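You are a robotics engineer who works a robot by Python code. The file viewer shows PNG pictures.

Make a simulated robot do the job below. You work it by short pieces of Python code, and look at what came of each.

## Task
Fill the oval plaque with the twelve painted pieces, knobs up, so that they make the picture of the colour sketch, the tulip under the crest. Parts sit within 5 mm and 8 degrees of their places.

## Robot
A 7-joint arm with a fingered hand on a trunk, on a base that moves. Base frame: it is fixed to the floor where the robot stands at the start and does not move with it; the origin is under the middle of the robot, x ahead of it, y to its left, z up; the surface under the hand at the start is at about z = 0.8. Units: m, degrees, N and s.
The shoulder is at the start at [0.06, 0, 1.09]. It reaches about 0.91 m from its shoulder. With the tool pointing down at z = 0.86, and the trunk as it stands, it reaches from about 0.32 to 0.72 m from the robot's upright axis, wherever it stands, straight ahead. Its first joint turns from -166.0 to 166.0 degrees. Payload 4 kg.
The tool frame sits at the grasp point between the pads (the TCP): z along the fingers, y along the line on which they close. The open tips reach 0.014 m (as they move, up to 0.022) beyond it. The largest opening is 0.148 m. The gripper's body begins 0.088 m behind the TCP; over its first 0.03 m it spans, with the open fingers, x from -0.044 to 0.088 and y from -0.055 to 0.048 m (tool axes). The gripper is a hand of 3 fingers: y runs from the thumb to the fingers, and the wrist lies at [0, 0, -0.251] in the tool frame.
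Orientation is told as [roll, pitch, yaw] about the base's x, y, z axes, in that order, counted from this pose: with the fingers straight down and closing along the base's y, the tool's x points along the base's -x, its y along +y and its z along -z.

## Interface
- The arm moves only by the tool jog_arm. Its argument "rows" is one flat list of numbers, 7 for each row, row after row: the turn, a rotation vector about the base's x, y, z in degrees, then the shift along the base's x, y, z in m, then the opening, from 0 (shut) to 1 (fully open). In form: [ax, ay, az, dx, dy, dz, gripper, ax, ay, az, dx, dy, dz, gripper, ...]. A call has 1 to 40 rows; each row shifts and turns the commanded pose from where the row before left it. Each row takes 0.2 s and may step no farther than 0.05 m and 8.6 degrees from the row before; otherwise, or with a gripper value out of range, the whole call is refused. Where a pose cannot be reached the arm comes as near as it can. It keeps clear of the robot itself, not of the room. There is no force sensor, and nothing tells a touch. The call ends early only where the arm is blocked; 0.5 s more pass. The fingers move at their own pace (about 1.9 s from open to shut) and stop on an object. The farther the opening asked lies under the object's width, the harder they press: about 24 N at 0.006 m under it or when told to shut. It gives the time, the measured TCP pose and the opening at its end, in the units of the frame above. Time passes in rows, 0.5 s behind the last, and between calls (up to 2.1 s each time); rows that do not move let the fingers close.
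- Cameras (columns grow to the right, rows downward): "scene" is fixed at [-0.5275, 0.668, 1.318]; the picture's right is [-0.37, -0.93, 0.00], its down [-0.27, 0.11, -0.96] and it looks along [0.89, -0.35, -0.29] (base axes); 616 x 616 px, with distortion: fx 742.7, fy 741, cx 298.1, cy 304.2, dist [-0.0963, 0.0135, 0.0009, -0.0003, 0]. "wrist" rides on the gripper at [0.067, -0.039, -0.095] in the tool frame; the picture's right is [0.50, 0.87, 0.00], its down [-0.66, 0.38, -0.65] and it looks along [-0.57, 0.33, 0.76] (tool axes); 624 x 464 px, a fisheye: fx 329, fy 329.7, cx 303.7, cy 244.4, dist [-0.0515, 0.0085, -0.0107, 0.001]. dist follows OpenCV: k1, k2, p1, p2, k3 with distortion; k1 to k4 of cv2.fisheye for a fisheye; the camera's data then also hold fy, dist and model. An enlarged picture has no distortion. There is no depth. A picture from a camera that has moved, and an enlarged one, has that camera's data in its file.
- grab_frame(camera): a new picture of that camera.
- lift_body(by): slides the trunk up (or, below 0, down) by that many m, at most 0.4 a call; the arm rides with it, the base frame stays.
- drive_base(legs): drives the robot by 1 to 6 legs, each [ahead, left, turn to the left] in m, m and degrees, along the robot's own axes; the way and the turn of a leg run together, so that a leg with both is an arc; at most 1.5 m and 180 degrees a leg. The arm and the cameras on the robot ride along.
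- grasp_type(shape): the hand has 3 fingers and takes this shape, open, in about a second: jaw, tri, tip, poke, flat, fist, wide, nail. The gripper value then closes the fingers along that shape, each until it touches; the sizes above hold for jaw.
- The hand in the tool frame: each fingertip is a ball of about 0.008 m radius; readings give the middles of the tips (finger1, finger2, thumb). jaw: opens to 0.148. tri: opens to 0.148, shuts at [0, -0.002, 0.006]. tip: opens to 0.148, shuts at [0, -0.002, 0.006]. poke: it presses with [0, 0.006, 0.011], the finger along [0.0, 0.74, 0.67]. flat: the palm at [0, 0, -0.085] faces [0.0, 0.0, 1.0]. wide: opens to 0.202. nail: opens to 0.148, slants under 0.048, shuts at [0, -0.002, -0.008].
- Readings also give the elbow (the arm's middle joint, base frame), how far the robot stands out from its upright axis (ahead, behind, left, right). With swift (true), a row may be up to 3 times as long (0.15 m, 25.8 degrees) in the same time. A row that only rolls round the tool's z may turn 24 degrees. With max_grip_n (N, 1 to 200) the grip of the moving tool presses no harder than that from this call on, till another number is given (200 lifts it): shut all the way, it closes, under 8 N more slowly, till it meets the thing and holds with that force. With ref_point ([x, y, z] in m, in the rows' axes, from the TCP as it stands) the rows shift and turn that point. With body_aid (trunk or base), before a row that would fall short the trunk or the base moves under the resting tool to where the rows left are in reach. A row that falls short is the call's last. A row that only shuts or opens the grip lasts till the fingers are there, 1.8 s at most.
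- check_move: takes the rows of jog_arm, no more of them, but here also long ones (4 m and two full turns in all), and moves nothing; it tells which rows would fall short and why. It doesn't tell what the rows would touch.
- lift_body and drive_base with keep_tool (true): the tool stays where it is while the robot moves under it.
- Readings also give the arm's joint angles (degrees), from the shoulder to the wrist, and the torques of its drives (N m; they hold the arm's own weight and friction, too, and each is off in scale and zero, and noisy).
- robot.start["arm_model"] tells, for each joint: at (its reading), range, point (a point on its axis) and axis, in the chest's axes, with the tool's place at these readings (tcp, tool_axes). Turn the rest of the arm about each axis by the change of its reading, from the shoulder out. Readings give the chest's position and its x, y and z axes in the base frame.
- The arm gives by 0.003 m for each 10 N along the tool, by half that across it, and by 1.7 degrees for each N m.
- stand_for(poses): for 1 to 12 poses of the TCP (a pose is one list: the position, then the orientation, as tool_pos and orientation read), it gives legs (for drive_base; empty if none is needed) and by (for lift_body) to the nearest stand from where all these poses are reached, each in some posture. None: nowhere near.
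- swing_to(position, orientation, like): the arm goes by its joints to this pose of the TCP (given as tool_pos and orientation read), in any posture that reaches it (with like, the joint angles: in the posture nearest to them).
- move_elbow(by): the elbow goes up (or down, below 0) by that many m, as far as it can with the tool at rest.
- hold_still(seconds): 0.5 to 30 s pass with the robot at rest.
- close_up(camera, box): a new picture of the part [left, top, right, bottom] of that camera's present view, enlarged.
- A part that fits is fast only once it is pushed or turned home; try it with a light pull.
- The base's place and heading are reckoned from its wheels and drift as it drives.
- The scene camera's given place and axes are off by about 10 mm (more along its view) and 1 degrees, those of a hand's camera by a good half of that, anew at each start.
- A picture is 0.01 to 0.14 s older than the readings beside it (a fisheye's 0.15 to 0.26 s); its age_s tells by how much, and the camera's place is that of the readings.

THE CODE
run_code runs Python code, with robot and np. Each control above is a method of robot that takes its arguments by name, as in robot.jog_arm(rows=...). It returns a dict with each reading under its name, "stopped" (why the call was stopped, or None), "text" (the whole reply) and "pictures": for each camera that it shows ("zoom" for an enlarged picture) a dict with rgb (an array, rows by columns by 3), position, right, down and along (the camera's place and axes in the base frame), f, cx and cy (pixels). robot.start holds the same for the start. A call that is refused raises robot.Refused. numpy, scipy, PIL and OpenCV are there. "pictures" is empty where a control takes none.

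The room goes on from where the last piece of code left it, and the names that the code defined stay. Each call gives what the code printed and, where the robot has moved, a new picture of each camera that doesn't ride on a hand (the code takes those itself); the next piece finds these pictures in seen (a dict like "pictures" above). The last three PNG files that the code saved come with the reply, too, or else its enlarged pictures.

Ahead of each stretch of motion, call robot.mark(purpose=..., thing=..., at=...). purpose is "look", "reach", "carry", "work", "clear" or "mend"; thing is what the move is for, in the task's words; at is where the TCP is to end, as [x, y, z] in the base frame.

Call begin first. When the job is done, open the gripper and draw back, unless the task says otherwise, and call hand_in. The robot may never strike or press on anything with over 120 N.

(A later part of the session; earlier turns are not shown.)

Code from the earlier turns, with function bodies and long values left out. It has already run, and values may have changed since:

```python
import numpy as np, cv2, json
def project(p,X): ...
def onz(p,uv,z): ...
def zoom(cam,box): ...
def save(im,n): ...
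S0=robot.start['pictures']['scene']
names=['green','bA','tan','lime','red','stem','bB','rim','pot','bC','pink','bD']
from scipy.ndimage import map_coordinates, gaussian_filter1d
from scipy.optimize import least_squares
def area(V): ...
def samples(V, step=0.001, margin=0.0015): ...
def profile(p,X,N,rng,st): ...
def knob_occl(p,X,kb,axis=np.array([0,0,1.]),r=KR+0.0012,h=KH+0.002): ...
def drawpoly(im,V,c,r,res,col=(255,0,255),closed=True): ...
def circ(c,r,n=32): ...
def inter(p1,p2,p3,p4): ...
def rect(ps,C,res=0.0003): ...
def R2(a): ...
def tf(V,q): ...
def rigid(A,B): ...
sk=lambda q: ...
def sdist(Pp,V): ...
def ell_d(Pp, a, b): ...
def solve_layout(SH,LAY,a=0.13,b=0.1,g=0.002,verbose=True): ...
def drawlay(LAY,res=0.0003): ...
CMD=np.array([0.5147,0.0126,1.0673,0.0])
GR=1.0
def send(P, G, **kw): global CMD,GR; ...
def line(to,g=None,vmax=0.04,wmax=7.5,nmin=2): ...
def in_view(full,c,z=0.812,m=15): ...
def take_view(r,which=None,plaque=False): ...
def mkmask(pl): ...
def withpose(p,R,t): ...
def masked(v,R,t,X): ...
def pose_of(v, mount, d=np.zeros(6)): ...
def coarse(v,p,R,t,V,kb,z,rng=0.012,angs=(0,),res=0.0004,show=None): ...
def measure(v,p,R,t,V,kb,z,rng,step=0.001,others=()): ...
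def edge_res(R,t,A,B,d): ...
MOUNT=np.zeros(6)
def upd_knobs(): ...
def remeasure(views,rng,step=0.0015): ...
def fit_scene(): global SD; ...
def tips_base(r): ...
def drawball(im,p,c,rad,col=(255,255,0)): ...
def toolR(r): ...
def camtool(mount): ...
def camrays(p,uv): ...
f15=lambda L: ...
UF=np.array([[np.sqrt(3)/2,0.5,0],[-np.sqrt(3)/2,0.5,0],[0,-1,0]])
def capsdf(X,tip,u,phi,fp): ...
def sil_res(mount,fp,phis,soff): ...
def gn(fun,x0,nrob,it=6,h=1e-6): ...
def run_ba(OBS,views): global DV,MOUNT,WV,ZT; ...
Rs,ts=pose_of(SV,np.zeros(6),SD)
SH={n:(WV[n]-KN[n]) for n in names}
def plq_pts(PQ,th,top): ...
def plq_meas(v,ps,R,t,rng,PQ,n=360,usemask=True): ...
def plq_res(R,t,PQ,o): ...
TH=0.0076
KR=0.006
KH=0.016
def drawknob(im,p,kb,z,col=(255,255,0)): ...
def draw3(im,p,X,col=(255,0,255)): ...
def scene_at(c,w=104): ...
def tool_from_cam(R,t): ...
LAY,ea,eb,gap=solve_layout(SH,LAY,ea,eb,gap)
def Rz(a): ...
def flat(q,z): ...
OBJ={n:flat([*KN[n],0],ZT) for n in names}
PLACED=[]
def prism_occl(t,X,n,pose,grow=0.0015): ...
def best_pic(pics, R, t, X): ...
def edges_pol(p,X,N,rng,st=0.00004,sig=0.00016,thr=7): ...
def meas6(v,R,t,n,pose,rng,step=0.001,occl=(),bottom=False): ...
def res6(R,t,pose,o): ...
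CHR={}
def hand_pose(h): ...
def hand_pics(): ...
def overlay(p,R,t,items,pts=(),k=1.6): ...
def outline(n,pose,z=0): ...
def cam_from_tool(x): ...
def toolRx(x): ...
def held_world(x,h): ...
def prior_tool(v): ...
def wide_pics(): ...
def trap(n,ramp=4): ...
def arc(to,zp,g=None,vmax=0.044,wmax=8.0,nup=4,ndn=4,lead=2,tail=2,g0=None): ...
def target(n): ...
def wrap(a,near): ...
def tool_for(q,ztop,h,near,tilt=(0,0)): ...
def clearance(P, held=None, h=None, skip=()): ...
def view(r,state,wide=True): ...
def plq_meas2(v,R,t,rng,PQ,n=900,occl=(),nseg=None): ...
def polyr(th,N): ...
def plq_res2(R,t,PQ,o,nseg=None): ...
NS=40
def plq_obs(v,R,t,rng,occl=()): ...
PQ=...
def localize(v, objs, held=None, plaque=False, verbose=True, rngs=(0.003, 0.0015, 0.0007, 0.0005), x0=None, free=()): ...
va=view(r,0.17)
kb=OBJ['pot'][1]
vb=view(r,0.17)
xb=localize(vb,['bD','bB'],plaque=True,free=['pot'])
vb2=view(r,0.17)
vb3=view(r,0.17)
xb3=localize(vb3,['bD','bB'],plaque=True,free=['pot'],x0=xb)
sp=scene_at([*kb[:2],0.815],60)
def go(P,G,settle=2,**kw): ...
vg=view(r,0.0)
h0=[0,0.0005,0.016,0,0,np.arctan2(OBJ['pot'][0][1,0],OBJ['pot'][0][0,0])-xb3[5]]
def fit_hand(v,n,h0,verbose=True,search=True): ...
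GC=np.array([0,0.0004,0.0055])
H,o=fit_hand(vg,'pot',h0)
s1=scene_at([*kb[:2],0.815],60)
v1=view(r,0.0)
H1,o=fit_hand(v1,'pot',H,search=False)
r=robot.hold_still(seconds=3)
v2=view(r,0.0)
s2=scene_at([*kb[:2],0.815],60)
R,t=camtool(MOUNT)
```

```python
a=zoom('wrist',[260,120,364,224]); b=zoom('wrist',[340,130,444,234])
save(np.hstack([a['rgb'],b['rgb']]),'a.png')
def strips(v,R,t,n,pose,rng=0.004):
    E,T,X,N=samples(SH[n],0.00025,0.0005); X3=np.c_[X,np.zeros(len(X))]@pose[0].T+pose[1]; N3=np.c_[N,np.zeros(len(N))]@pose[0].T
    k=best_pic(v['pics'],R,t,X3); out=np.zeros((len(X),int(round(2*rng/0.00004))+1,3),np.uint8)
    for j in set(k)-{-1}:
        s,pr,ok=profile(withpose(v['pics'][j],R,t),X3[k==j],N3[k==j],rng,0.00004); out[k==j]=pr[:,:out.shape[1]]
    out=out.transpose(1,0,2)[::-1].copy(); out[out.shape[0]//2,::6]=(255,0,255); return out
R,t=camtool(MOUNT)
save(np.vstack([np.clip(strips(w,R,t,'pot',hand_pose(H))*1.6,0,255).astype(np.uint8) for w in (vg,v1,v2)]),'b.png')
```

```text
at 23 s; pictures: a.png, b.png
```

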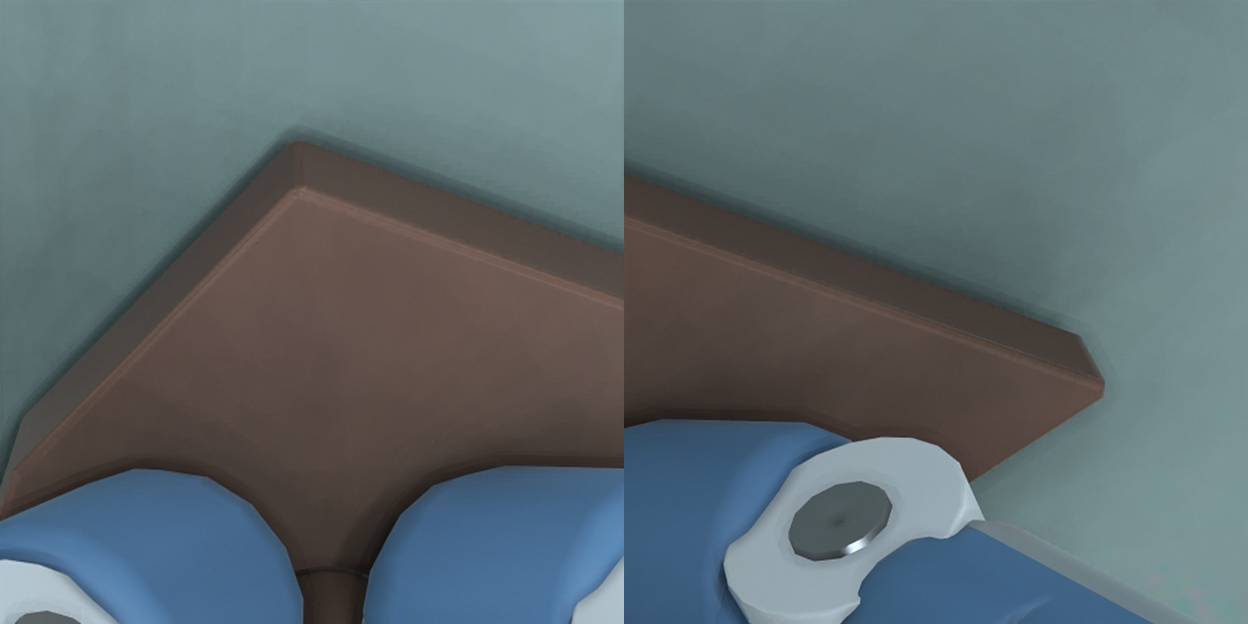

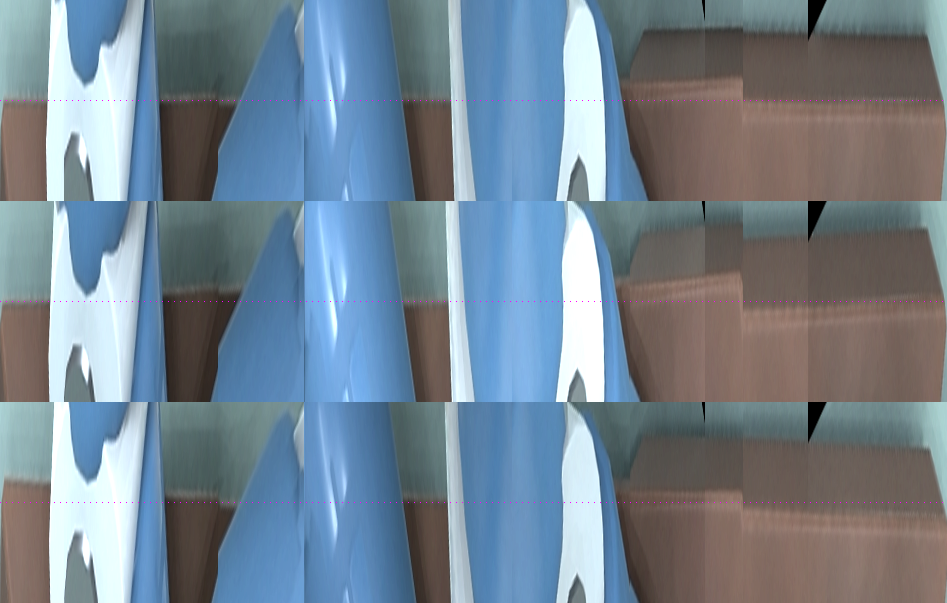

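```python
def edges_pol(p,X,N,rng,st=0.00004,sig=0.00012,thr=0.02,bottom=False):
    s,pr,ok=profile(p,X,N,rng+0.0009,st); ct=pr[:,:10].mean(1); L=np.log(pr+10)
    F=np.stack([L[...,0]-L[...,1],L[...,2]-L[...,1],(0.15 if bottom else 0.5)*np.log(pr.mean(-1)+10)],-1)
    if bottom: g=np.linalg.norm(gaussian_filter1d(F,sig/st,axis=1,order=1,mode='nearest'),axis=2)*(sig/st)*2.5; thr=0.06
    else:
        D=np.linalg.norm(F-F[:,:10].mean(1,keepdims=True),axis=2); g=gaussian_filter1d(D,sig/st,axis=1,order=1,mode='nearest')*(sig/st)*2.5
    w=np.exp(-0.5*(s/rng)**2)*(np.abs(s)<=rng); loc=np.zeros_like(g,bool); loc[:,1:-1]=(g[:,1:-1]>=g[:,:-2])&(g[:,1:-1]>g[:,2:])
    j=np.argmax(g*w*loc,1); i=np.arange(len(X)); ok&=((g*loc)[i,j]>thr)&(np.abs(s[j])<=rng)
    return s[j],ok,ct
def meas6(v,R,t,n,pose,rng,step=0.001,occl=(),bottom=False):
    Ro,to=pose; V=SH[n]; E,T,X,N=samples(V,step,0.0018); c=(t-to)@Ro
    w=TH*((c[:2]-X)*N).sum(1)/c[2]; out=[]
    for z,sel in ((0,~((w>-0.0001)&(w<0.0009))),(-TH,(w>0.0002)&bottom)):
        if sel.sum()==0: continue
        Xl=np.c_[X[sel],np.full(sel.sum(),z)]; X3=Xl@Ro.T+to; N3=np.c_[N[sel],np.zeros(sel.sum())]@Ro.T; e=E[sel]
        ok=~masked(v,R,t,X3)&~knob_occl(dict(position=t),X3,to,Ro[:,2],h=KH+0.001)
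        if z<0: ok&=~prism_occl(t,X3+N3*0.0006,n,pose,0.0)
        for m,pm in occl:
            if m==n: continue
            if np.linalg.norm(pm[1]-to)<0.12: ok&=~knob_occl(dict(position=t),X3,pm[1],pm[0][:,2],h=KH+0.001)
            if np.linalg.norm(pm[1]-to)<0.2: ok&=~prism_occl(t,X3,m,pm)
        k=best_pic(v['pics'],R,t,X3)
        for j in set(k[ok])-{-1}:
            q=ok&(k==j); s,o,ct=edges_pol(withpose(v['pics'][j],R,t),X3[q],N3[q],rng,bottom=z<0)
            ch=ct/(ct.sum(1,keepdims=True)+1e-6); o&=np.linalg.norm(ch-CHR[n],axis=1)<(0.11 if z==0 else 0.15)
            d=(X3[q]+N3[q]*s[:,None]-t)@R.T; d/=np.linalg.norm(d,axis=1,keepdims=True); eq=e[q][o]
            out.append((np.c_[V[eq],np.full(len(eq),z)],np.c_[V[(eq+1)%len(V)],np.full(len(eq),z)],d[o]))
    if not out: return np.zeros((0,3)),np.zeros((0,3)),np.zeros((0,3))
    return [np.concatenate(q) for q in zip(*out)]
def fit_hand(v,n,h0,verbose=True,search=True):
    R,t=camtool(MOUNT); pr=np.array([GC[0],GC[1],0.0156,0,0]); sd=np.array([0.0006,0.0006,0.0008,0.02,0.02]); best=None
    for dy in ((0,-2,2,-4,4) if search else (0,)):
        h=np.array(h0,float); h[5]+=np.radians(dy)
        for rng in (0.002,0.0012,0.0007,0.0005):
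            o=meas6(v,R,t,n,hand_pose(h),rng,step=0.0007,bottom=True); m=len(o[0])
            h,C,rr=gn(lambda x:np.r_[res6(R,t,hand_pose(x),o)/(0.0001+rng*0.1),(x[:5]-pr)/sd,(x[5]-h0[5])/0.2],h,m)
        sc=np.sum(np.abs(rr[:m])<1)
        if best is None or sc>best[0]: best=(sc,h,C,rr,m,o)
    sc,h,C,rr,m,o=best; v['oh']=o; v['h']=h
    if verbose: print('in hand',n,'n',m,'good',sc,'mad mm',round(np.median(np.abs(rr[:m]))*0.15,3),'xyz',np.round(h[:3]*1000,2),'tilt,yaw',np.round(np.degrees(h[3:]),2),'sd',np.round(np.sqrt(np.diag(C))*[1e3,1e3,1e3,57,57,57],2))
    return h,o
for w in (vg,v1,v2): H,o=fit_hand(w,'pot',H,search=False)
VH=[]
for k in range(4):
    r=robot.hold_still(seconds=0.5); w=view(r,0.0,wide=False); H,o=fit_hand(w,'pot',H,search=False); VH.append(w); print(r['grip_width'])
save(np.vstack([np.clip(strips(w,R,t,'pot',hand_pose(H))*1.6,0,255).astype(np.uint8) for w in [v2]+VH]),'b.png')
```

```text
in hand pot n 264 good 196 mad mm 0.091 xyz [-0.64  0.68 16.36] tilt,yaw [-0.55 -0.3  93.49] sd [0.12 0.11 0.29 0.36 0.29 0.2 ]
in hand pot n 263 good 203 mad mm 0.075 xyz [-0.6   0.51 15.89] tilt,yaw [-0.81  0.2  94.35] sd [0.13 0.1  0.29 0.36 0.3  0.2 ]
in hand pot n 261 good 202 mad mm 0.079 xyz [-0.7   0.78 15.96] tilt,yaw [-0.41  0.17 93.07] sd [0.13 0.1  0.3  0.36 0.3  0.2 ]
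in hand pot n 261 good 201 mad mm 0.071 xyz [-0.7   0.78 15.97] tilt,yaw [-0.42  0.15 93.05] sd [0.13 0.1  0.3  0.35 0.29 0.2 ]
0.0093
in hand pot n 262 good 210 mad mm 0.073 xyz [-0.52  0.55 15.86] tilt,yaw [-0.76 -0.41 94.16] sd [0.12 0.1  0.29 0.36 0.29 0.2 ]
0.0093
in hand pot n 263 good 212 mad mm 0.074 xyz [-0.52  0.55 15.88] tilt,yaw [-0.78 -0.46 94.22] sd [0.12 0.1  0.29 0.36 0.29 0.2 ]
0.0093
in hand pot n 263 good 213 mad mm 0.074 xyz [-0.52  0.54 15.86] tilt,yaw [-0.79 -0.46 94.23] sd [0.12 0.1  0.29 0.36 0.29 0.19]
0.0093
at 25 s; pictures: scene, b.png
```

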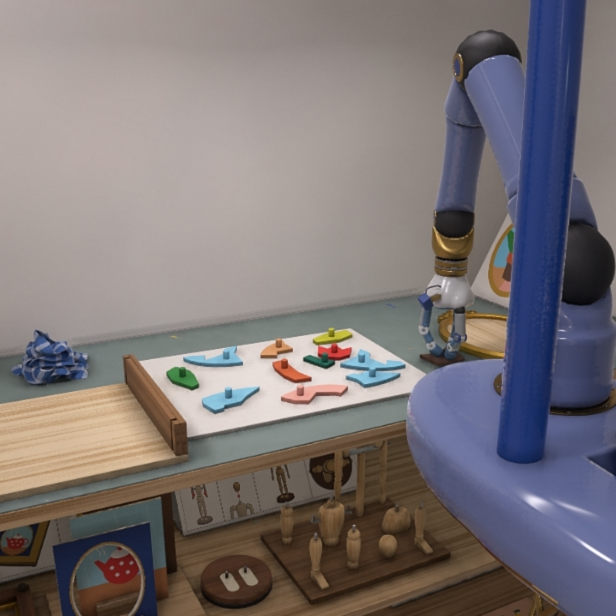

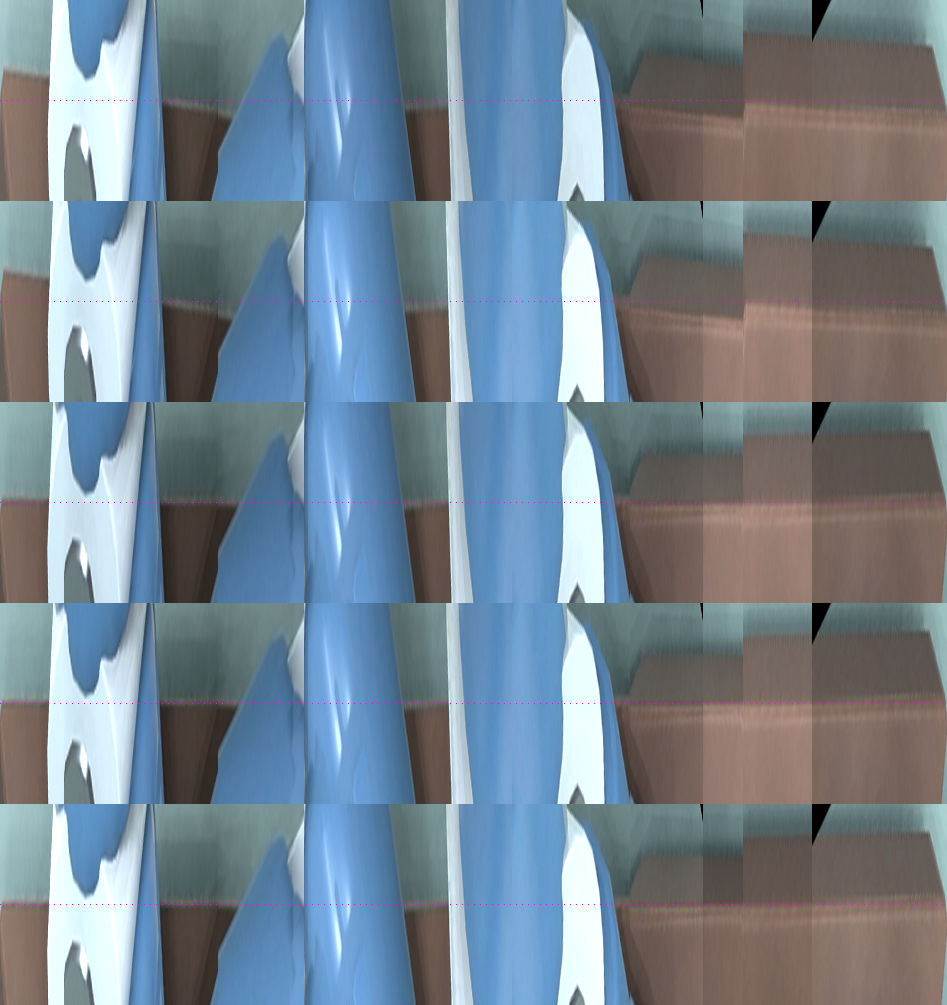

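```python
ERR=np.array([-0.0012,0.0018,-0.0009]); ZF=PQ[5]; ZP=ZF+TH+0.0001
q=target('pot'); T=tool_for(q,ZP+0.008,H,-90); T[:3]-=ERR; print(q,T)
P,G=arc(T,0.853,vmax=0.035); print(len(P),clearance(P,'pot',H))
robot.mark(purpose='carry',thing='brown pot piece',at=[float(T[0]),float(T[1]),0.828])
r=go(P,G)
def report(v,n,q):
    Ro,to=held_world(v['x'],v['h']); mid=to-Ro[:,2]*TH/2; yaw=np.arctan2(Ro[1,0],Ro[0,0]); zb=outline(n,(Ro,to),-TH)[:,2]
    d=np.r_[mid[:2]-q[:2],np.radians(wrap(np.degrees(yaw-q[2]),0))]
    print('off target mm',np.round(d[:2]*1000,2),'deg',round(np.degrees(d[2]),2),'| underside above floor',np.round((np.array([zb.min(),zb.max()])-ZF)*1000,1))
    return d,zb
def plq_line(z): th=np.arange(NS)*2*np.pi/NS; return np.c_[tf(np.stack([PQ[3]*np.cos(th),PQ[4]*np.sin(th)],-1),PQ),np.full(NS,z)]
def show(v,n=None,name='a.png',k=1.5):
    R,t=cam_from_tool(v['x']); it=[(plq_line(ZF),(0,255,255))]+[(outline(m,v['free'].get(m,OBJ[m])),(0,255,0)) for m in OBJ if m!=n or 'h' not in v]
    pts=[o[2] for o in v['O'].values()]+([v['op'][2]] if v['op'] is not None else [])
    if n and 'h' in v: it.append((outline(n,held_world(v['x'],v['h'])),(255,0,255))); pts.append(v['oh'][2])
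    save(overlay(zoom('wrist',[140,20,490,370]),R,t,it,pts,k),name)
def extra_pics(): return [zoom('wrist',b) for b in ([440,110,610,280],[20,110,190,280],[230,270,400,440],[120,0,270,150],[370,0,520,150])]
vh=view(r,0.0); vh['pics']+=extra_pics(); H,o=fit_hand(vh,'pot',H); x=localize(vh,[],('pot',H),plaque=True); d,zb=report(vh,'pot',q); show(vh,'pot')
```

```text
[ 0.57513267 -0.25476882  0.13989379] [  0.57555434  -0.25598736   0.83690593 -86.21914323]
14 (np.float64(0.1204), ('piece-knob', 'bB', 1))
t 28.9 stopped None cmd [  0.5756  -0.256    0.8369 -86.2191] err mm [-0.3 -0.5 -0.4] ori [0.0, -0.1, -86.4] w 0.0089 q [26.5, 42.8, -11.8, 98.6, 12.4, 39.8, -48.4]
in hand pot n 227 good 199 mad mm 0.042 xyz [-0.65  1.06 15.81] tilt,yaw [5.000e-02 1.400e-01 9.423e+01] sd [0.13 0.12 0.31 0.36 0.31 0.2 ]
hand at [ 0.5733 -0.2536  0.8358] [ 0.00e+00 -2.00e-02 -8.63e+01] true-cmd [-2.29  2.37 -1.06] -0.08 sd [0.08 0.15 0.15 0.05 0.07 0.15] n {} 533 mad 0.022
off target mm [-0.78  0.61] deg -0.08 | underside above floor [7.9 8.1]
at 29 s; pictures: scene, a.png
```

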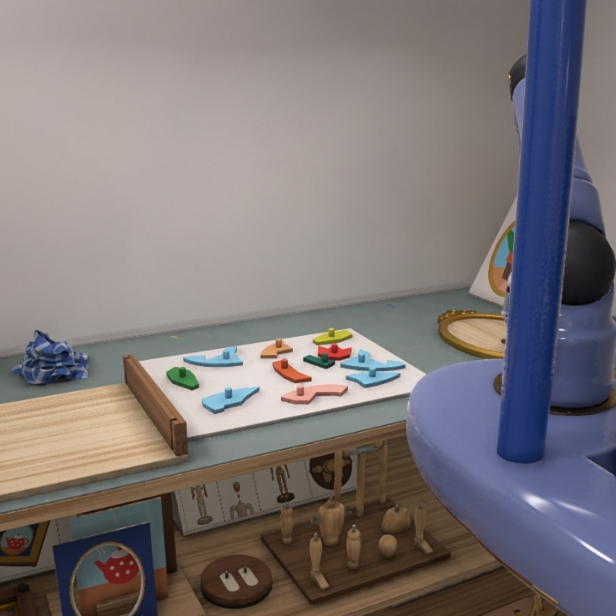

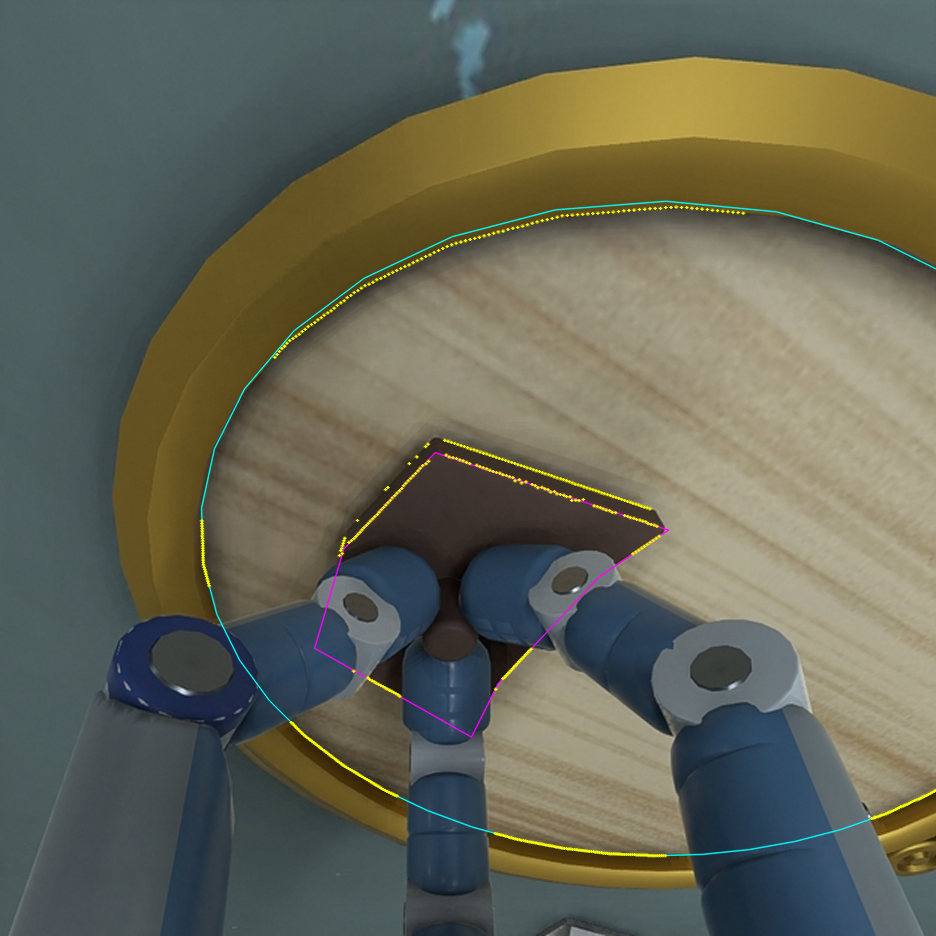

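```python
def put_rows(d,dz,n1=1,step=0.003):
    # correct sideways first, then straight down
    A=CMD+[-d[0],-d[1],0,-np.degrees(d[2])]; n=max(2,int(np.ceil(dz/step))); s=trap(n+1,1.5)[1:]
    return [A]*n1+[A-[0,0,dz*k,0] for k in s],[GR]*(n1+n+1)
r=go(*put_rows(d,zb.mean()-ZF+0.0002))
vd=view(r,0.0); vd['pics']+=extra_pics(); ERR=x[:3]-vh['cmd'][:3]; H,o=fit_hand(vd,'pot',H,search=False); x=localize(vd,[],('pot',H),plaque=True); d,zb=report(vd,'pot',q); show(vd,'pot')
```

```text
t 30.4 stopped None cmd [  0.5763  -0.2566   0.8287 -86.1374] err mm [ 1.3 -1.   0.3] ori [0.0, -0.1, -86.4] w 0.0089 q [26.7, 43.9, -11.5, 98.2, 12.6, 39.1, -48.6]
in hand pot n 261 good 233 mad mm 0.035 xyz [-0.66  1.08 15.8 ] tilt,yaw [-0.44  0.23 94.2 ] sd [0.12 0.1  0.3  0.36 0.3  0.19]
hand at [ 0.5743 -0.2545  0.8279] [ 5.000e-02 -7.000e-02 -8.621e+01] true-cmd [-2.02  2.13 -0.8 ] -0.07 sd [0.08 0.16 0.14 0.05 0.07 0.15] n {} 534 mad 0.022
off target mm [ 0.43 -0.24] deg -0.02 | underside above floor [-0.2  0.4]
at 30 s; pictures: scene, a.png
```

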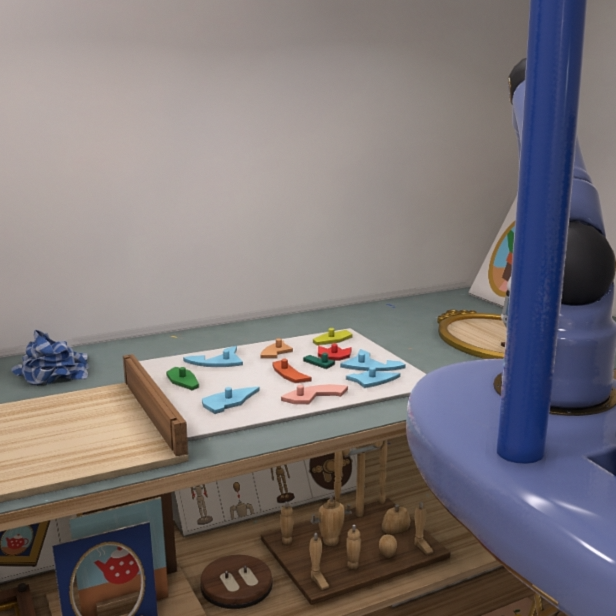

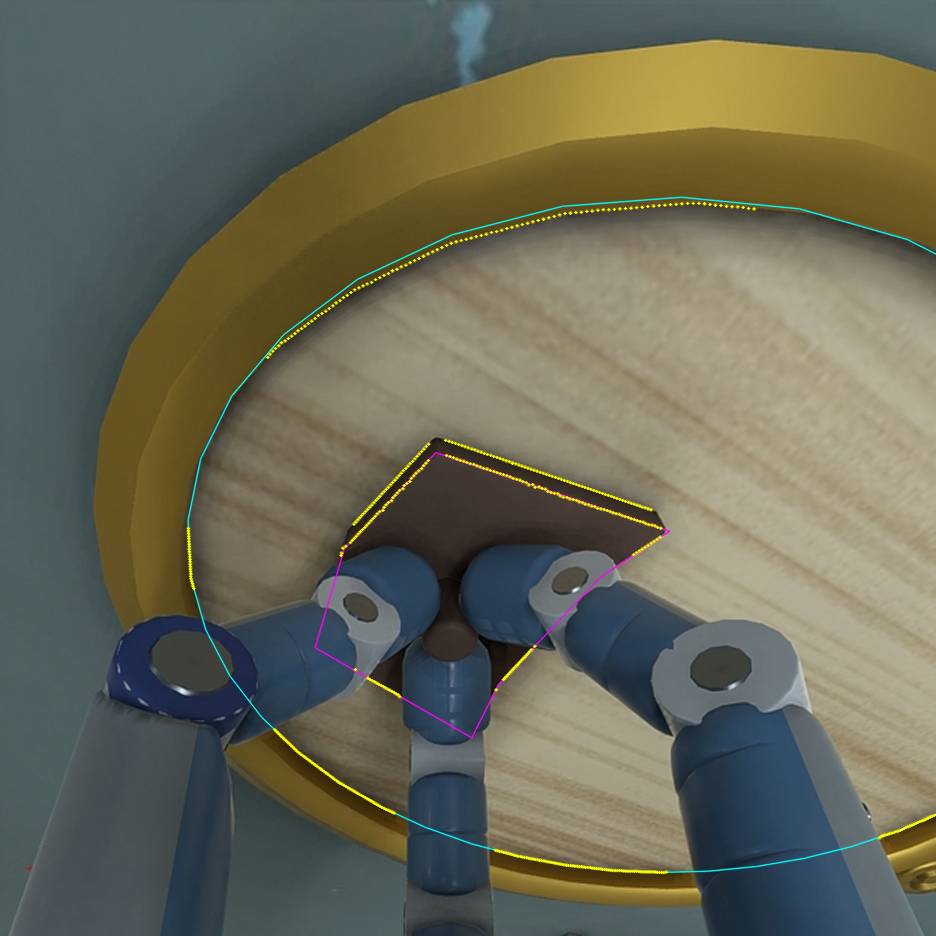

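```python
def release(n,up=0.032):
    robot.mark(purpose='clear',thing=LABEL[n],at=[float(CMD[0]),float(CMD[1]),float(CMD[2]+up)])
    s=trap(5,2)[1:]; P=[CMD.copy()]+[CMD+[0,0,up*k,0] for k in s]
    return go(P,[0.17]*len(P))
LABEL=dict(pot='brown pot piece',tan='tan ground piece',pink='pink ground piece',rim='orange pot rim piece',green='green leaf piece',lime='yellow-green leaf piece',stem='dark green stem piece',red='red tulip piece',bA='upper left sky piece',bB='upper right sky piece',bC='lower left sky piece',bD='lower right sky piece')
def settle_obj(n,x,h):
    Ro,to=held_world(x,h); mid=to-Ro[:,2]*TH/2; OBJ[n]=flat([mid[0],mid[1],np.arctan2(Ro[1,0],Ro[0,0])],ZP)
    if n not in PLACED: PLACED.append(n)
def qof(pose): return np.array([pose[1][0],pose[1][1],np.arctan2(pose[0][1,0],pose[0][0,0])])
def off(n):
    d=qof(OBJ[n])-target(n); return np.round(d[:2]*1000,2),round(wrap(np.degrees(d[2]),0),2)
settle_obj('pot',x,H); ERR=x[:3]-vd['cmd'][:3]
r=release('pot'); vr=view(r,0.17); vr['pics']+=extra_pics(); x=localize(vr,[],plaque=True,free=['pot'],rngs=(0.002,0.0012,0.0007,0.0005)); OBJ['pot']=vr['free']['pot']; print('pot lies',off('pot')); show(vr)
VR={'pot':vr}
# how well each piece is seen in the hand, by grip angle
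R,t=camtool(MOUNT); vis={}
for n in names:
    sc=[]
    for a in range(0,360,10):
        pose=hand_pose([0,0.0005,0.0158,0,0,np.radians(a)]); E,T_,X,N=samples(SH[n],0.001,0.0018); X3=np.c_[X,np.zeros(len(X))]@pose[0].T+pose[1]
        uv=project(withpose(vd['full'],R,t),X3); ok=~masked(vd,R,t,X3)&(uv[:,1]>10)&(uv[:,1]<370)
        J=np.c_[N,X[:,0]*N[:,1]-X[:,1]*N[:,0]][ok]; C=np.linalg.inv(J.T@J/20+np.diag([0.1,0.1,1e-6]))
        V=SH[n]; A=np.array([[[1,0,-p[1]],[0,1,p[0]]] for p in V]); sc.append(np.sqrt(max(np.trace(a_@C@a_.T) for a_ in A)))
    vis[n]=np.array(sc); print(n.ljust(5),' '.join('%.1f'%s for s in sc))
```

```text
t 33.0 stopped None cmd [  0.5763  -0.2566   0.8607 -86.1374] err mm [-1.2 -0.9  0.8] ori [0.0, -0.1, -86.4] w 0.0267 q [26.2, 40.1, -12.3, 98.1, 11.5, 43.0, -47.8]
hand at [ 0.5739 -0.2549  0.861 ] [ 2.000e-02 -7.000e-02 -8.628e+01] true-cmd [-2.45  1.71  0.33] -0.14 sd [0.11 0.14 0.16 0.06 0.08 0.14] n {'pot': 105} 483 mad 0.029
   pot moved [0.16 0.15] -0.25 sd [0.13 0.16 0.23]
pot lies (array([ 0.58, -0.09]), np.float64(-0.27))
green 1.4 1.4 1.5 1.5 1.5 1.4 1.3 1.3 1.4 1.7 1.8 2.0 2.4 2.1 1.6 1.6 1.5 1.4 1.4 1.4 1.5 1.4 1.4 1.2 1.2 1.3 1.5 1.7 1.9 1.7 1.9 1.8 1.8 2.0 2.2 1.5
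bA    1.1 1.0 1.0 1.1 1.4 1.5 1.3 1.2 1.0 1.0 1.0 1.0 1.1 1.4 1.4 1.1 1.0 1.0 0.9 0.9 0.9 0.9 1.0 1.1 1.1 2.0 1.9 1.5 1.2 0.9 0.8 0.9 1.0 1.3 1.4 1.3
tan   1.9 1.6 1.4 1.2 1.2 1.7 2.1 2.2 1.7 1.4 1.3 1.3 1.3 1.4 1.9 2.2 2.2 2.2 2.1 1.9 1.7 1.6 3.1 1.7 1.5 1.6 1.5 1.5 1.4 1.2 1.3 1.3 1.5 2.6 2.7 2.3
lime  1.6 1.8 1.8 1.7 1.5 1.4 1.4 1.6 2.0 1.6 1.4 1.2 1.3 1.2 1.3 1.8 1.6 1.6 1.7 1.8 1.6 1.8 1.7 1.5 1.5 1.8 1.7 1.5 1.4 1.4 1.4 1.3 1.4 1.4 1.5 1.5
red   2.0 2.4 2.0 1.9 1.9 2.0 1.7 1.7 1.9 2.3 2.1 2.0 1.6 1.6 1.5 1.5 1.5 1.8 1.7 1.7 1.8 1.6 1.6 1.7 1.6 1.7 1.7 1.7 1.9 1.8 1.8 1.8 1.8 1.5 1.5 1.5
stem  3.3 3.4 3.5 2.4 2.2 1.9 1.9 2.3 3.4 5.8 2.4 2.1 2.2 2.3 2.3 2.3 2.5 2.8 2.8 3.0 2.4 2.5 2.5 2.3 2.1 2.0 2.1 2.2 3.6 7.7 2.9 2.2 2.2 2.4 3.5 3.5
bB    1.2 1.0 0.9 1.0 1.0 1.1 1.3 1.5 1.6 1.3 1.1 1.0 1.0 1.1 1.2 1.3 1.0 0.9 0.8 0.8 1.0 1.1 1.5 1.5 1.1 1.1 1.1 1.0 0.9 0.9 1.0 1.0 1.1 1.1 1.1 1.3
rim   2.4 1.9 1.4 1.3 1.4 1.5 1.5 1.6 1.5 1.3 1.5 1.7 3.4 3.6 1.8 1.5 1.4 1.3 1.5 1.5 1.3 1.2 1.2 1.2 1.1 1.5 1.5 1.5 1.4 1.4 1.3 1.4 1.8 1.6 1.7 2.1
pot   1.8 1.5 1.5 1.5 1.4 1.5 1.5 1.9 2.0 1.8 1.2 1.2 1.2 1.2 1.3 1.8 2.0 2.1 2.0 1.2 1.3 1.4 1.6 1.5 1.3 1.4 1.7 1.8 1.7 1.5 1.3 1.2 1.1 1.3 1.7 1.9
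bC    1.1 1.2 2.2 2.2 1.9 1.4 1.1 1.1 1.1 1.1 1.7 1.4 1.1 1.0 1.1 1.1 1.4 2.0 2.5 1.5 1.2 1.2 1.2 1.4 1.6 1.7 1.4 1.2 1.1 1.1 1.1 1.7 1.7 1.8 1.6 1.2
pink  1.2 1.2 1.3 1.3 1.8 2.5 2.2 1.9 1.5 1.2 1.2 1.3 1.6 1.4 1.2 1.2 1.2 1.4 1.6 2.1 1.9 1.5 1.5 1.5 1.5 1.5 1.5 1.4 1.3 1.4 1.7 1.6 1.4 1.3 1.3 1.2
bD    1.3 1.2 1.3 1.5 2.0 2.4 2.9 1.6 1.2 1.1 1.2 1.3 1.7 1.8 1.3 1.1 1.1 1.2 1.3 2.1 2.3 2.2 2.0 1.4 1.7 2.0 1.9 1.6 1.4 1.2 1.2 1.3 1.7 2.3 1.7 1.4
at 33 s; pictures: scene, a.png
```

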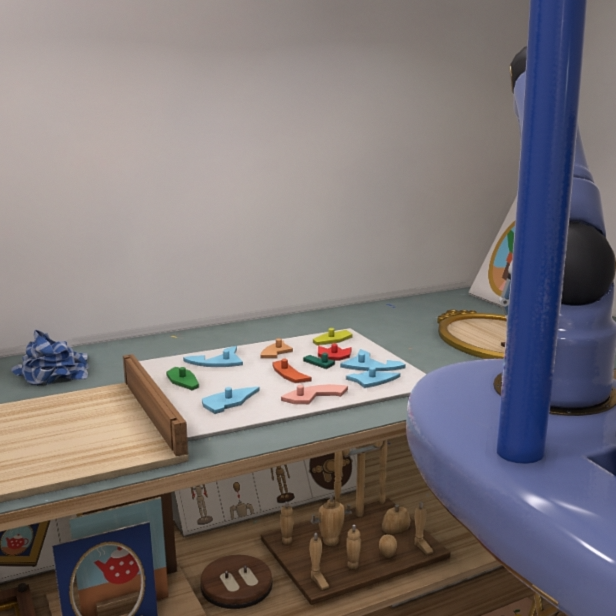

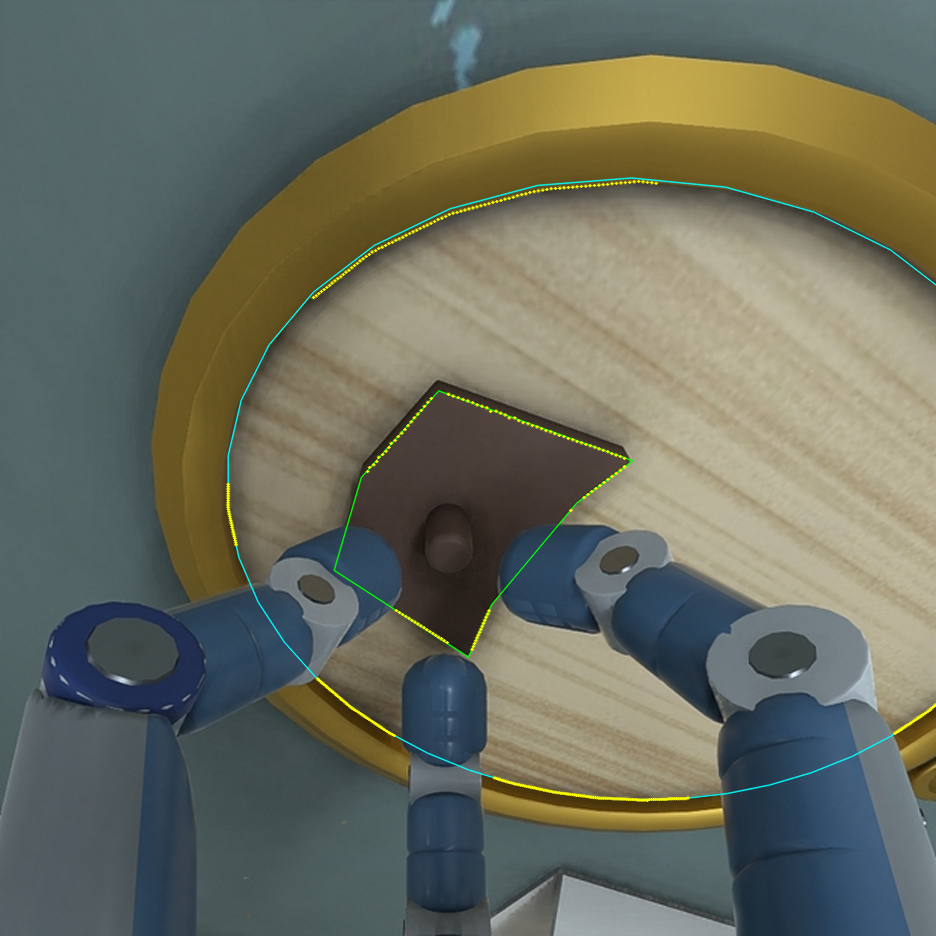

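```python
ORDER=['tan','pink','bD','bC','rim','green','lime','bA','bB','red','stem']
S_=withpose(S0,Rs,ts); print('stop top corners',[np.round(onz(S_,uv,z),3) for uv in ((127,356),(135,356),(185,421)) for z in (0.85,0.87)])
SHO=np.array([0.179,0.024])
def azim(p): return np.degrees(np.arctan2(*(p[:2]-SHO)[::-1]))
def fgap(c,psi,others):
    Rt=Rz(np.radians(psi))@np.diag([-1,1,-1.]); g=9
    for o in others:
        for rr in (0.02,0.027,0.033): g=min(g,np.linalg.norm(c+(UF*rr@Rt.T)[:,:2]-o,axis=1).min()-KR-0.0105)
    return g
def options(n,done):
    out=[]; q=target(n); k=OBJ[n][1][:2]; y0=np.degrees(qof(OBJ[n])[2])
    for psi in range(-240,100,5):
        for D in (wrap(np.degrees(q[2])-y0,0),wrap(np.degrees(q[2])-y0,0)-360*np.sign(wrap(np.degrees(q[2])-y0,0))):
            if abs(D)>220: continue
            if abs(azim(k)-psi-99)>150 or abs(azim(q)-psi-D-99)>150: continue
            a=(y0-psi)%360; vs=max(np.interp((a+e)%360,np.arange(0,370,10),np.r_[vis[n],vis[n][0]]) for e in (-3,0,3))
            g1=fgap(k,psi,[OBJ[m][1][:2] for m in names if m!=n and m not in done]); g2=fgap(q[:2],psi+D,[target(m)[:2] for m in done])
            Rt=Rz(np.radians(psi))@np.diag([-1,1,-1.]); fy=(k+(UF*0.058@Rt.T)[:,:2])[:,1].max(); cy=(k+(Rt@[0.088,-0.055,0])[:2])[1]
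            c=3*vs/vis[n].min()+abs(D)/60+max(0,0.012-min(g1,g2))*600+max(0,fy-0.45)*300+max(0,cy-0.46)*100
            out.append((psi,psi+D,c,round(vs,2),round(g1,3),round(g2,3)))
    return out
def plan(order,done,psi0):
    st=[(0,psi0,[])]; done=list(done)
    for n in order:
        new=[]
        for o in options(n,done):
            b=min(st,key=lambda s:s[0]+abs(o[0]-s[1])/90+max(0,abs(o[0]-s[1])-90)/30); t_=abs(o[0]-b[1])
            new.append((b[0]+t_/90+max(0,t_-90)/30+o[2],o[1],b[2]+[(n,o)]))
        st=new; done.append(n)
    return dict(min(st,key=lambda s:s[0])[2])
PLAN=plan(ORDER,['pot'],CMD[3])
for n,o in PLAN.items(): print(n,np.round(o,3))
```

```text
stop top corners [array([0.715, 0.497, 0.85 ]), array([0.662, 0.505, 0.87 ]), array([0.71 , 0.484, 0.85 ]), array([0.656, 0.492, 0.87 ]), array([0.423, 0.467, 0.85 ]), array([0.382, 0.477, 0.87 ])]
tan [-1.1500e+02 -1.5054e+01  4.8730e+00  1.2900e+00  6.2000e-02  1.4000e-02]
pink [-5.00000e+00 -1.48959e+02  5.48900e+00  1.23000e+00  8.10000e-02
  1.60000e-02]
bD [-1.500e+02 -7.749e+01  4.427e+00  1.180e+00  2.400e-02  1.200e-02]
bC [-1.450e+02 -5.363e+01  4.765e+00  1.130e+00  7.800e-02  1.700e-02]
rim [-9.000e+01 -1.710e-01  5.149e+00  1.390e+00  3.700e-02  1.500e-02]
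green [-1.00000e+01 -1.45425e+02  5.78500e+00  1.42000e+00  7.10000e-02
  1.30000e-02]
lime [-1.7500e+02  1.6376e+01  7.3780e+00  1.7200e+00  6.2000e-02  1.3000e-02]
bA [ 6.0000e+01 -4.7829e+01  4.8370e+00  8.6000e-01  1.4000e-01  1.4000e-02]
bB [-5.0000e+01 -2.4654e+02  7.4830e+00  1.1700e+00  2.6000e-02  1.3000e-02]
red [-1.85000e+02 -1.54083e+02  4.03600e+00  1.72000e+00  2.50000e-02
  1.40000e-02]
stem [-1.35000e+02 -1.61979e+02  5.50800e+00  2.27000e+00  9.00000e+00
  1.00000e-02]
at 33 s; pictures: none, as the robot has not moved
```

```python
np.set_printoptions(suppress=True,linewidth=170)
SMP={n:samples(SH[n],0.003,0.002) for n in names}
def dense(n):
    V=SH[n]; out=[]
    for i in range(len(V)):
        a,b=V[i],V[(i+1)%len(V)]; pv=V[i-1]; k=max(2,int(np.linalg.norm(b-a)/0.002))
        u=(pv-a)/np.linalg.norm(pv-a); w=(b-a)/np.linalg.norm(b-a); ang=np.arccos(np.clip(u@w,-1,1)); cx=np.sign(area(V))*((a-pv)[0]*(b-a)[1]-(a-pv)[1]*(b-a)[0])>0
        pts=a+(b-a)*(np.arange(k)/k)[:,None]
        if cx and ang<np.radians(100): pts[0]=a+(u+w)/np.linalg.norm(u+w)*0.0005*(1/np.sin(ang/2)-1)   # sharp corners are blunted
        out.append(pts)
    return np.vstack(out)
DEN={n:dense(n) for n in names}
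def wall_d(X):
    q=(X-PQ[:2])@R2(PQ[2]); k=polyr(np.arctan2(q[:,1]/PQ[4],q[:,0]/PQ[3]),NS); return ell_d(q,PQ[3]*k,PQ[4]*k)
def gaps(n,q,others=None):
    X=tf(DEN[n],q); V=tf(SH[n],q); g={'wall':wall_d(X).min()}
    for m in (PLACED if others is None else others):
        if m==n: continue
        qm=qof(OBJ[m])
        if np.linalg.norm(qm[:2]-q[:2])>0.15: continue
        d=min(sdist(X,tf(SH[m],qm))[0].min(),sdist(tf(DEN[m],qm),V)[0].min())
        if d<0.006: g[m]=d
    return g
def gtxt(g): return {k:round(float(v)*1000,2) for k,v in g.items() if v<0.006}
def relayout():
    L={n:(qof(OBJ[n]) if n in PLACED else target(n)) for n in names}; N0={n:target(n) for n in names}; free=[n for n in names if n not in PLACED]
    Wd={n:tf(SH[n],N0[n]) for n in names}; pairs=[]; rims=[]
    for n in names:
        X=tf(SMP[n][2],N0[n]); N=SMP[n][3]@R2(N0[n][2]).T
        D=np.array([sdist(X+N*0.0015,Wd[m])[0] if m!=n else np.full(len(X),9) for m in names]+[wall_d(X+N*0.0015)]); k=D.argmin(0)
        for j,m in enumerate(names):
            idx=np.where((k==j)&(D.min(0)<0.001))[0]
            if len(idx) and (n in free or m in free): pairs.append((n,m,idx,sdist(X[idx],Wd[m])[1]))
        idx=np.where(k==12)[0]
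        if len(idx) and n in free: rims.append((n,idx))
    def res(x):
        Q=dict(L); Q.update(zip(free,x.reshape(-1,3))); r=[]
        for n,m,idx,e in pairs:
            X=tf(SMP[n][2][idx],Q[n]); U=tf(SH[m],Q[m]); A=U[e]; d=U[(e+1)%len(U)]-A; d/=np.linalg.norm(d,axis=1,keepdims=True)
            r.append(np.sign(area(U))*((X-A)[:,0]*d[:,1]-(X-A)[:,1]*d[:,0])-gap)
        for n,idx in rims: r.append(1.41*(wall_d(tf(SMP[n][2][idx],Q[n]))-gap))
        return np.concatenate(r)*1000
    x=least_squares(res,np.array([L[n] for n in free]).ravel(),x_scale=np.tile([1e-3,1e-3,2e-2],len(free))).x
    return dict(zip(free,x.reshape(-1,3)))
from scipy.optimize import minimize
def insertion(n,q):
    def f(y):
        qq=q+y*[1e-3,1e-3,np.radians(1)]; g=np.array(list(gaps(n,qq).values()))*1000
        return np.log(np.sum(np.exp(-4*np.r_[g,2.6])))/4+0.04*(y[0]**2+y[1]**2)+0.05*y[2]**2
    y=minimize(f,np.zeros(3),method='Nelder-Mead',options=dict(initial_simplex=np.vstack([np.zeros(3),np.eye(3)*0.7]),xatol=0.03,fatol=0.003)).x
    return q+y*[1e-3,1e-3,np.radians(1)]
ERRS=np.array([-0.0005,0.0018,-0.0009]); ERRP=np.array([-0.0021,0.0021,-0.0009])
def near(c,rad,skip=()): return [m for m in OBJ if m not in skip and np.linalg.norm(OBJ[m][1][:2]-c[:2])<rad]
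def reach(n):
    global ERR,va
    ERR=ERRS.copy(); kb=OBJ[n][1]; T=np.r_[kb+[0,0,0.038]-ERR,PLAN[n][0]]
    P,G=arc(T,0.872,0.17,lead=0,tail=2,nup=3,ndn=4); print(len(P),clearance(P))
    robot.mark(purpose='reach',thing=LABEL[n],at=[float(kb[0]),float(kb[1]),float(kb[2]+0.016)])
    r=go(P,G); va=view(r,0.17); x=localize(va,near(kb,0.2,PLACED+[n]),free=[n]) if near(kb,0.2,PLACED+[n]) else localize(va,[n])
    if n in va['free']: OBJ[n]=va['free'][n]
    ERR=x[:3]-CMD[:3]; print('knob from tool axis mm',np.round((OBJ[n][1]-x[:3])*1000,2)); return r
def grasp(n):
    global H,vg
    x=va['x']; kb=OBJ[n][1]; T=np.r_[kb+[0,0,0.0161]-toolRx(x)@[-0.0003,0.0005,0]-ERR,CMD[3]]
    A=np.r_[T[:2],CMD[2:]]; s=trap(5,2)[1:]; P=[np.r_[CMD[:2]+(T[:2]-CMD[:2])*min(1,2*k),CMD[2]+(T[2]-CMD[2])*k,T[3]] for k in s]
    r=go(P+[T,T],[GR]*(len(P)+1)+[0.0],settle=1,max_grip_n=5); print(r['fingertips'])
    vg=view(r,0.0); H,o=fit_hand(vg,n,[-0.0003,0.0005,0.0158,0,0,qof(OBJ[n])[2]-x[5]])
    R,t=camtool(MOUNT); save(overlay(zoom('wrist',[160,50,470,360]),R,t,[(outline(n,hand_pose(H)),(255,0,255))],[o[2]],1.4),'g.png'); return r
n='tan'; r=reach(n); show(va)
```

```text
18 (np.float64(0.0119), ('finger-knob', 'tan', 17))
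t 37.1 stopped None cmd [   0.7474    0.1997    0.8535 -115.    ] err mm [ 0.5 -1.5  0.5] ori [0.1, -0.1, -114.9] w 0.0267 q [-26.3, 58.0, -17.6, 65.2, 17.2, 59.3, 32.6]
hand at [0.7481 0.1997 0.8528] [   0.13   -0.11 -114.86] true-cmd [ 0.7   0.09 -0.71] 0.14 sd [0.08 0.08 0.1  0.05 0.04 0.03] n {'bA': 66, 'lime': 45, 'red': 101, 'stem': 16, 'bB': 77, 'rim': 187, 'tan': 88}  mad 0.053
   tan moved [ 0.11 -0.05] -0.06 sd [0.19 0.14 0.32]
knob from tool axis mm [ -1.09   1.66 -38.19]
at 37 s; pictures: scene, a.png
```

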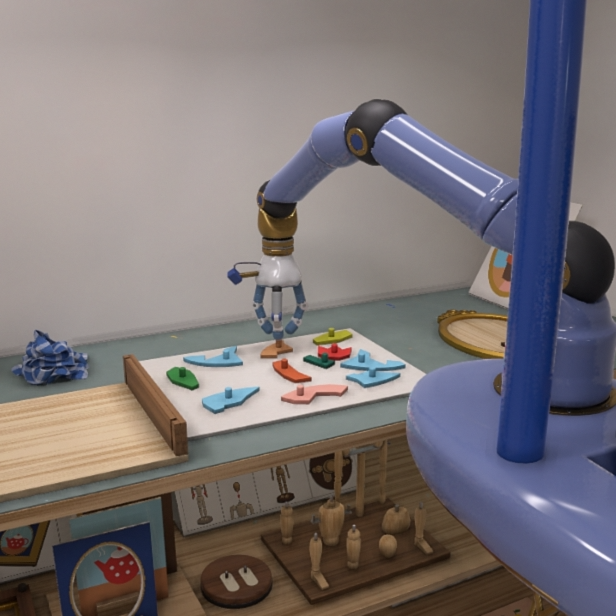

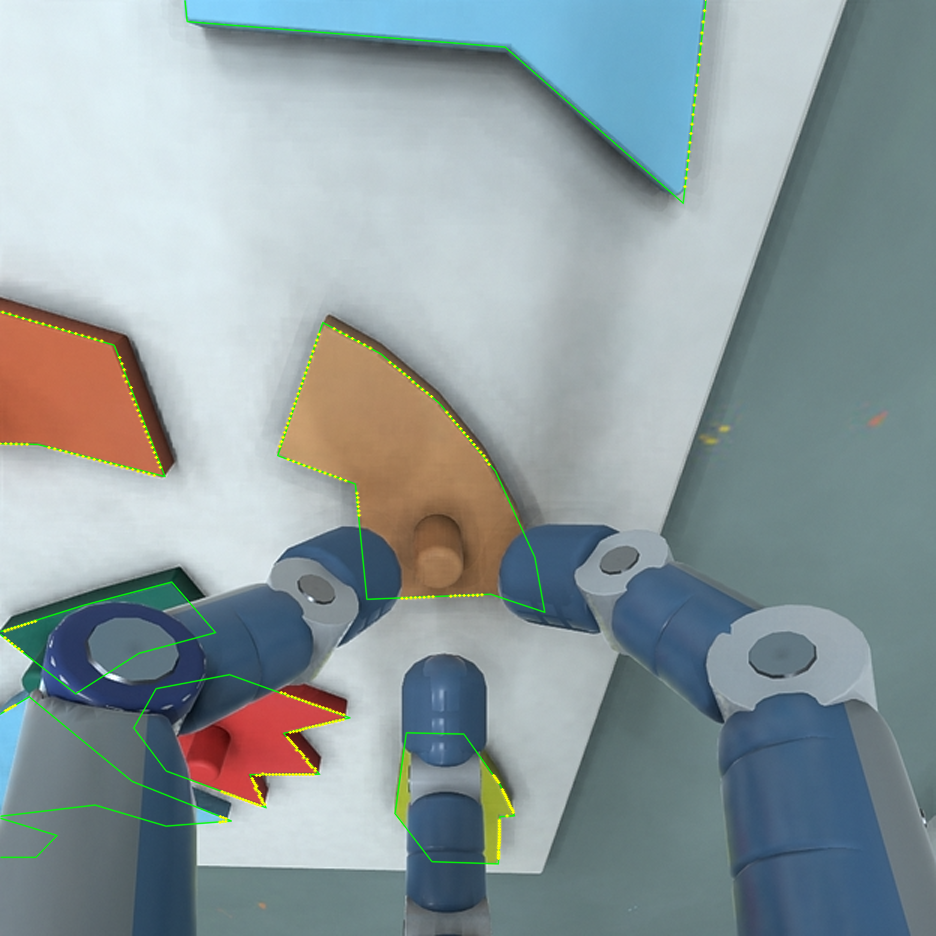

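```python
r=grasp(n)
sp=scene_at([*OBJ[n][1][:2],0.825],60); save(sp['rgb'],'a.png')
```

```text
t 39.5 stopped None cmd [   0.746     0.2018    0.8314 -115.    ] err mm [-0.2 -0.7  0.3] ori [0.1, -0.1, -114.9] w 0.0099 q [-26.4, 59.8, -17.2, 65.7, 17.5, 57.0, 32.6]
[[0.0107, 0.0066, 0.0054], [-0.0092, 0.006, 0.0059], [0.0005, -0.0115, 0.0048]]
in hand tan n 217 good 177 mad mm 0.071 xyz [ 0.6   1.18 17.1 ] tilt,yaw [  0.11  -0.24 115.52] sd [0.13 0.1  0.29 0.41 0.5  0.22]
at 40 s; pictures: scene, g.png, a.png
```

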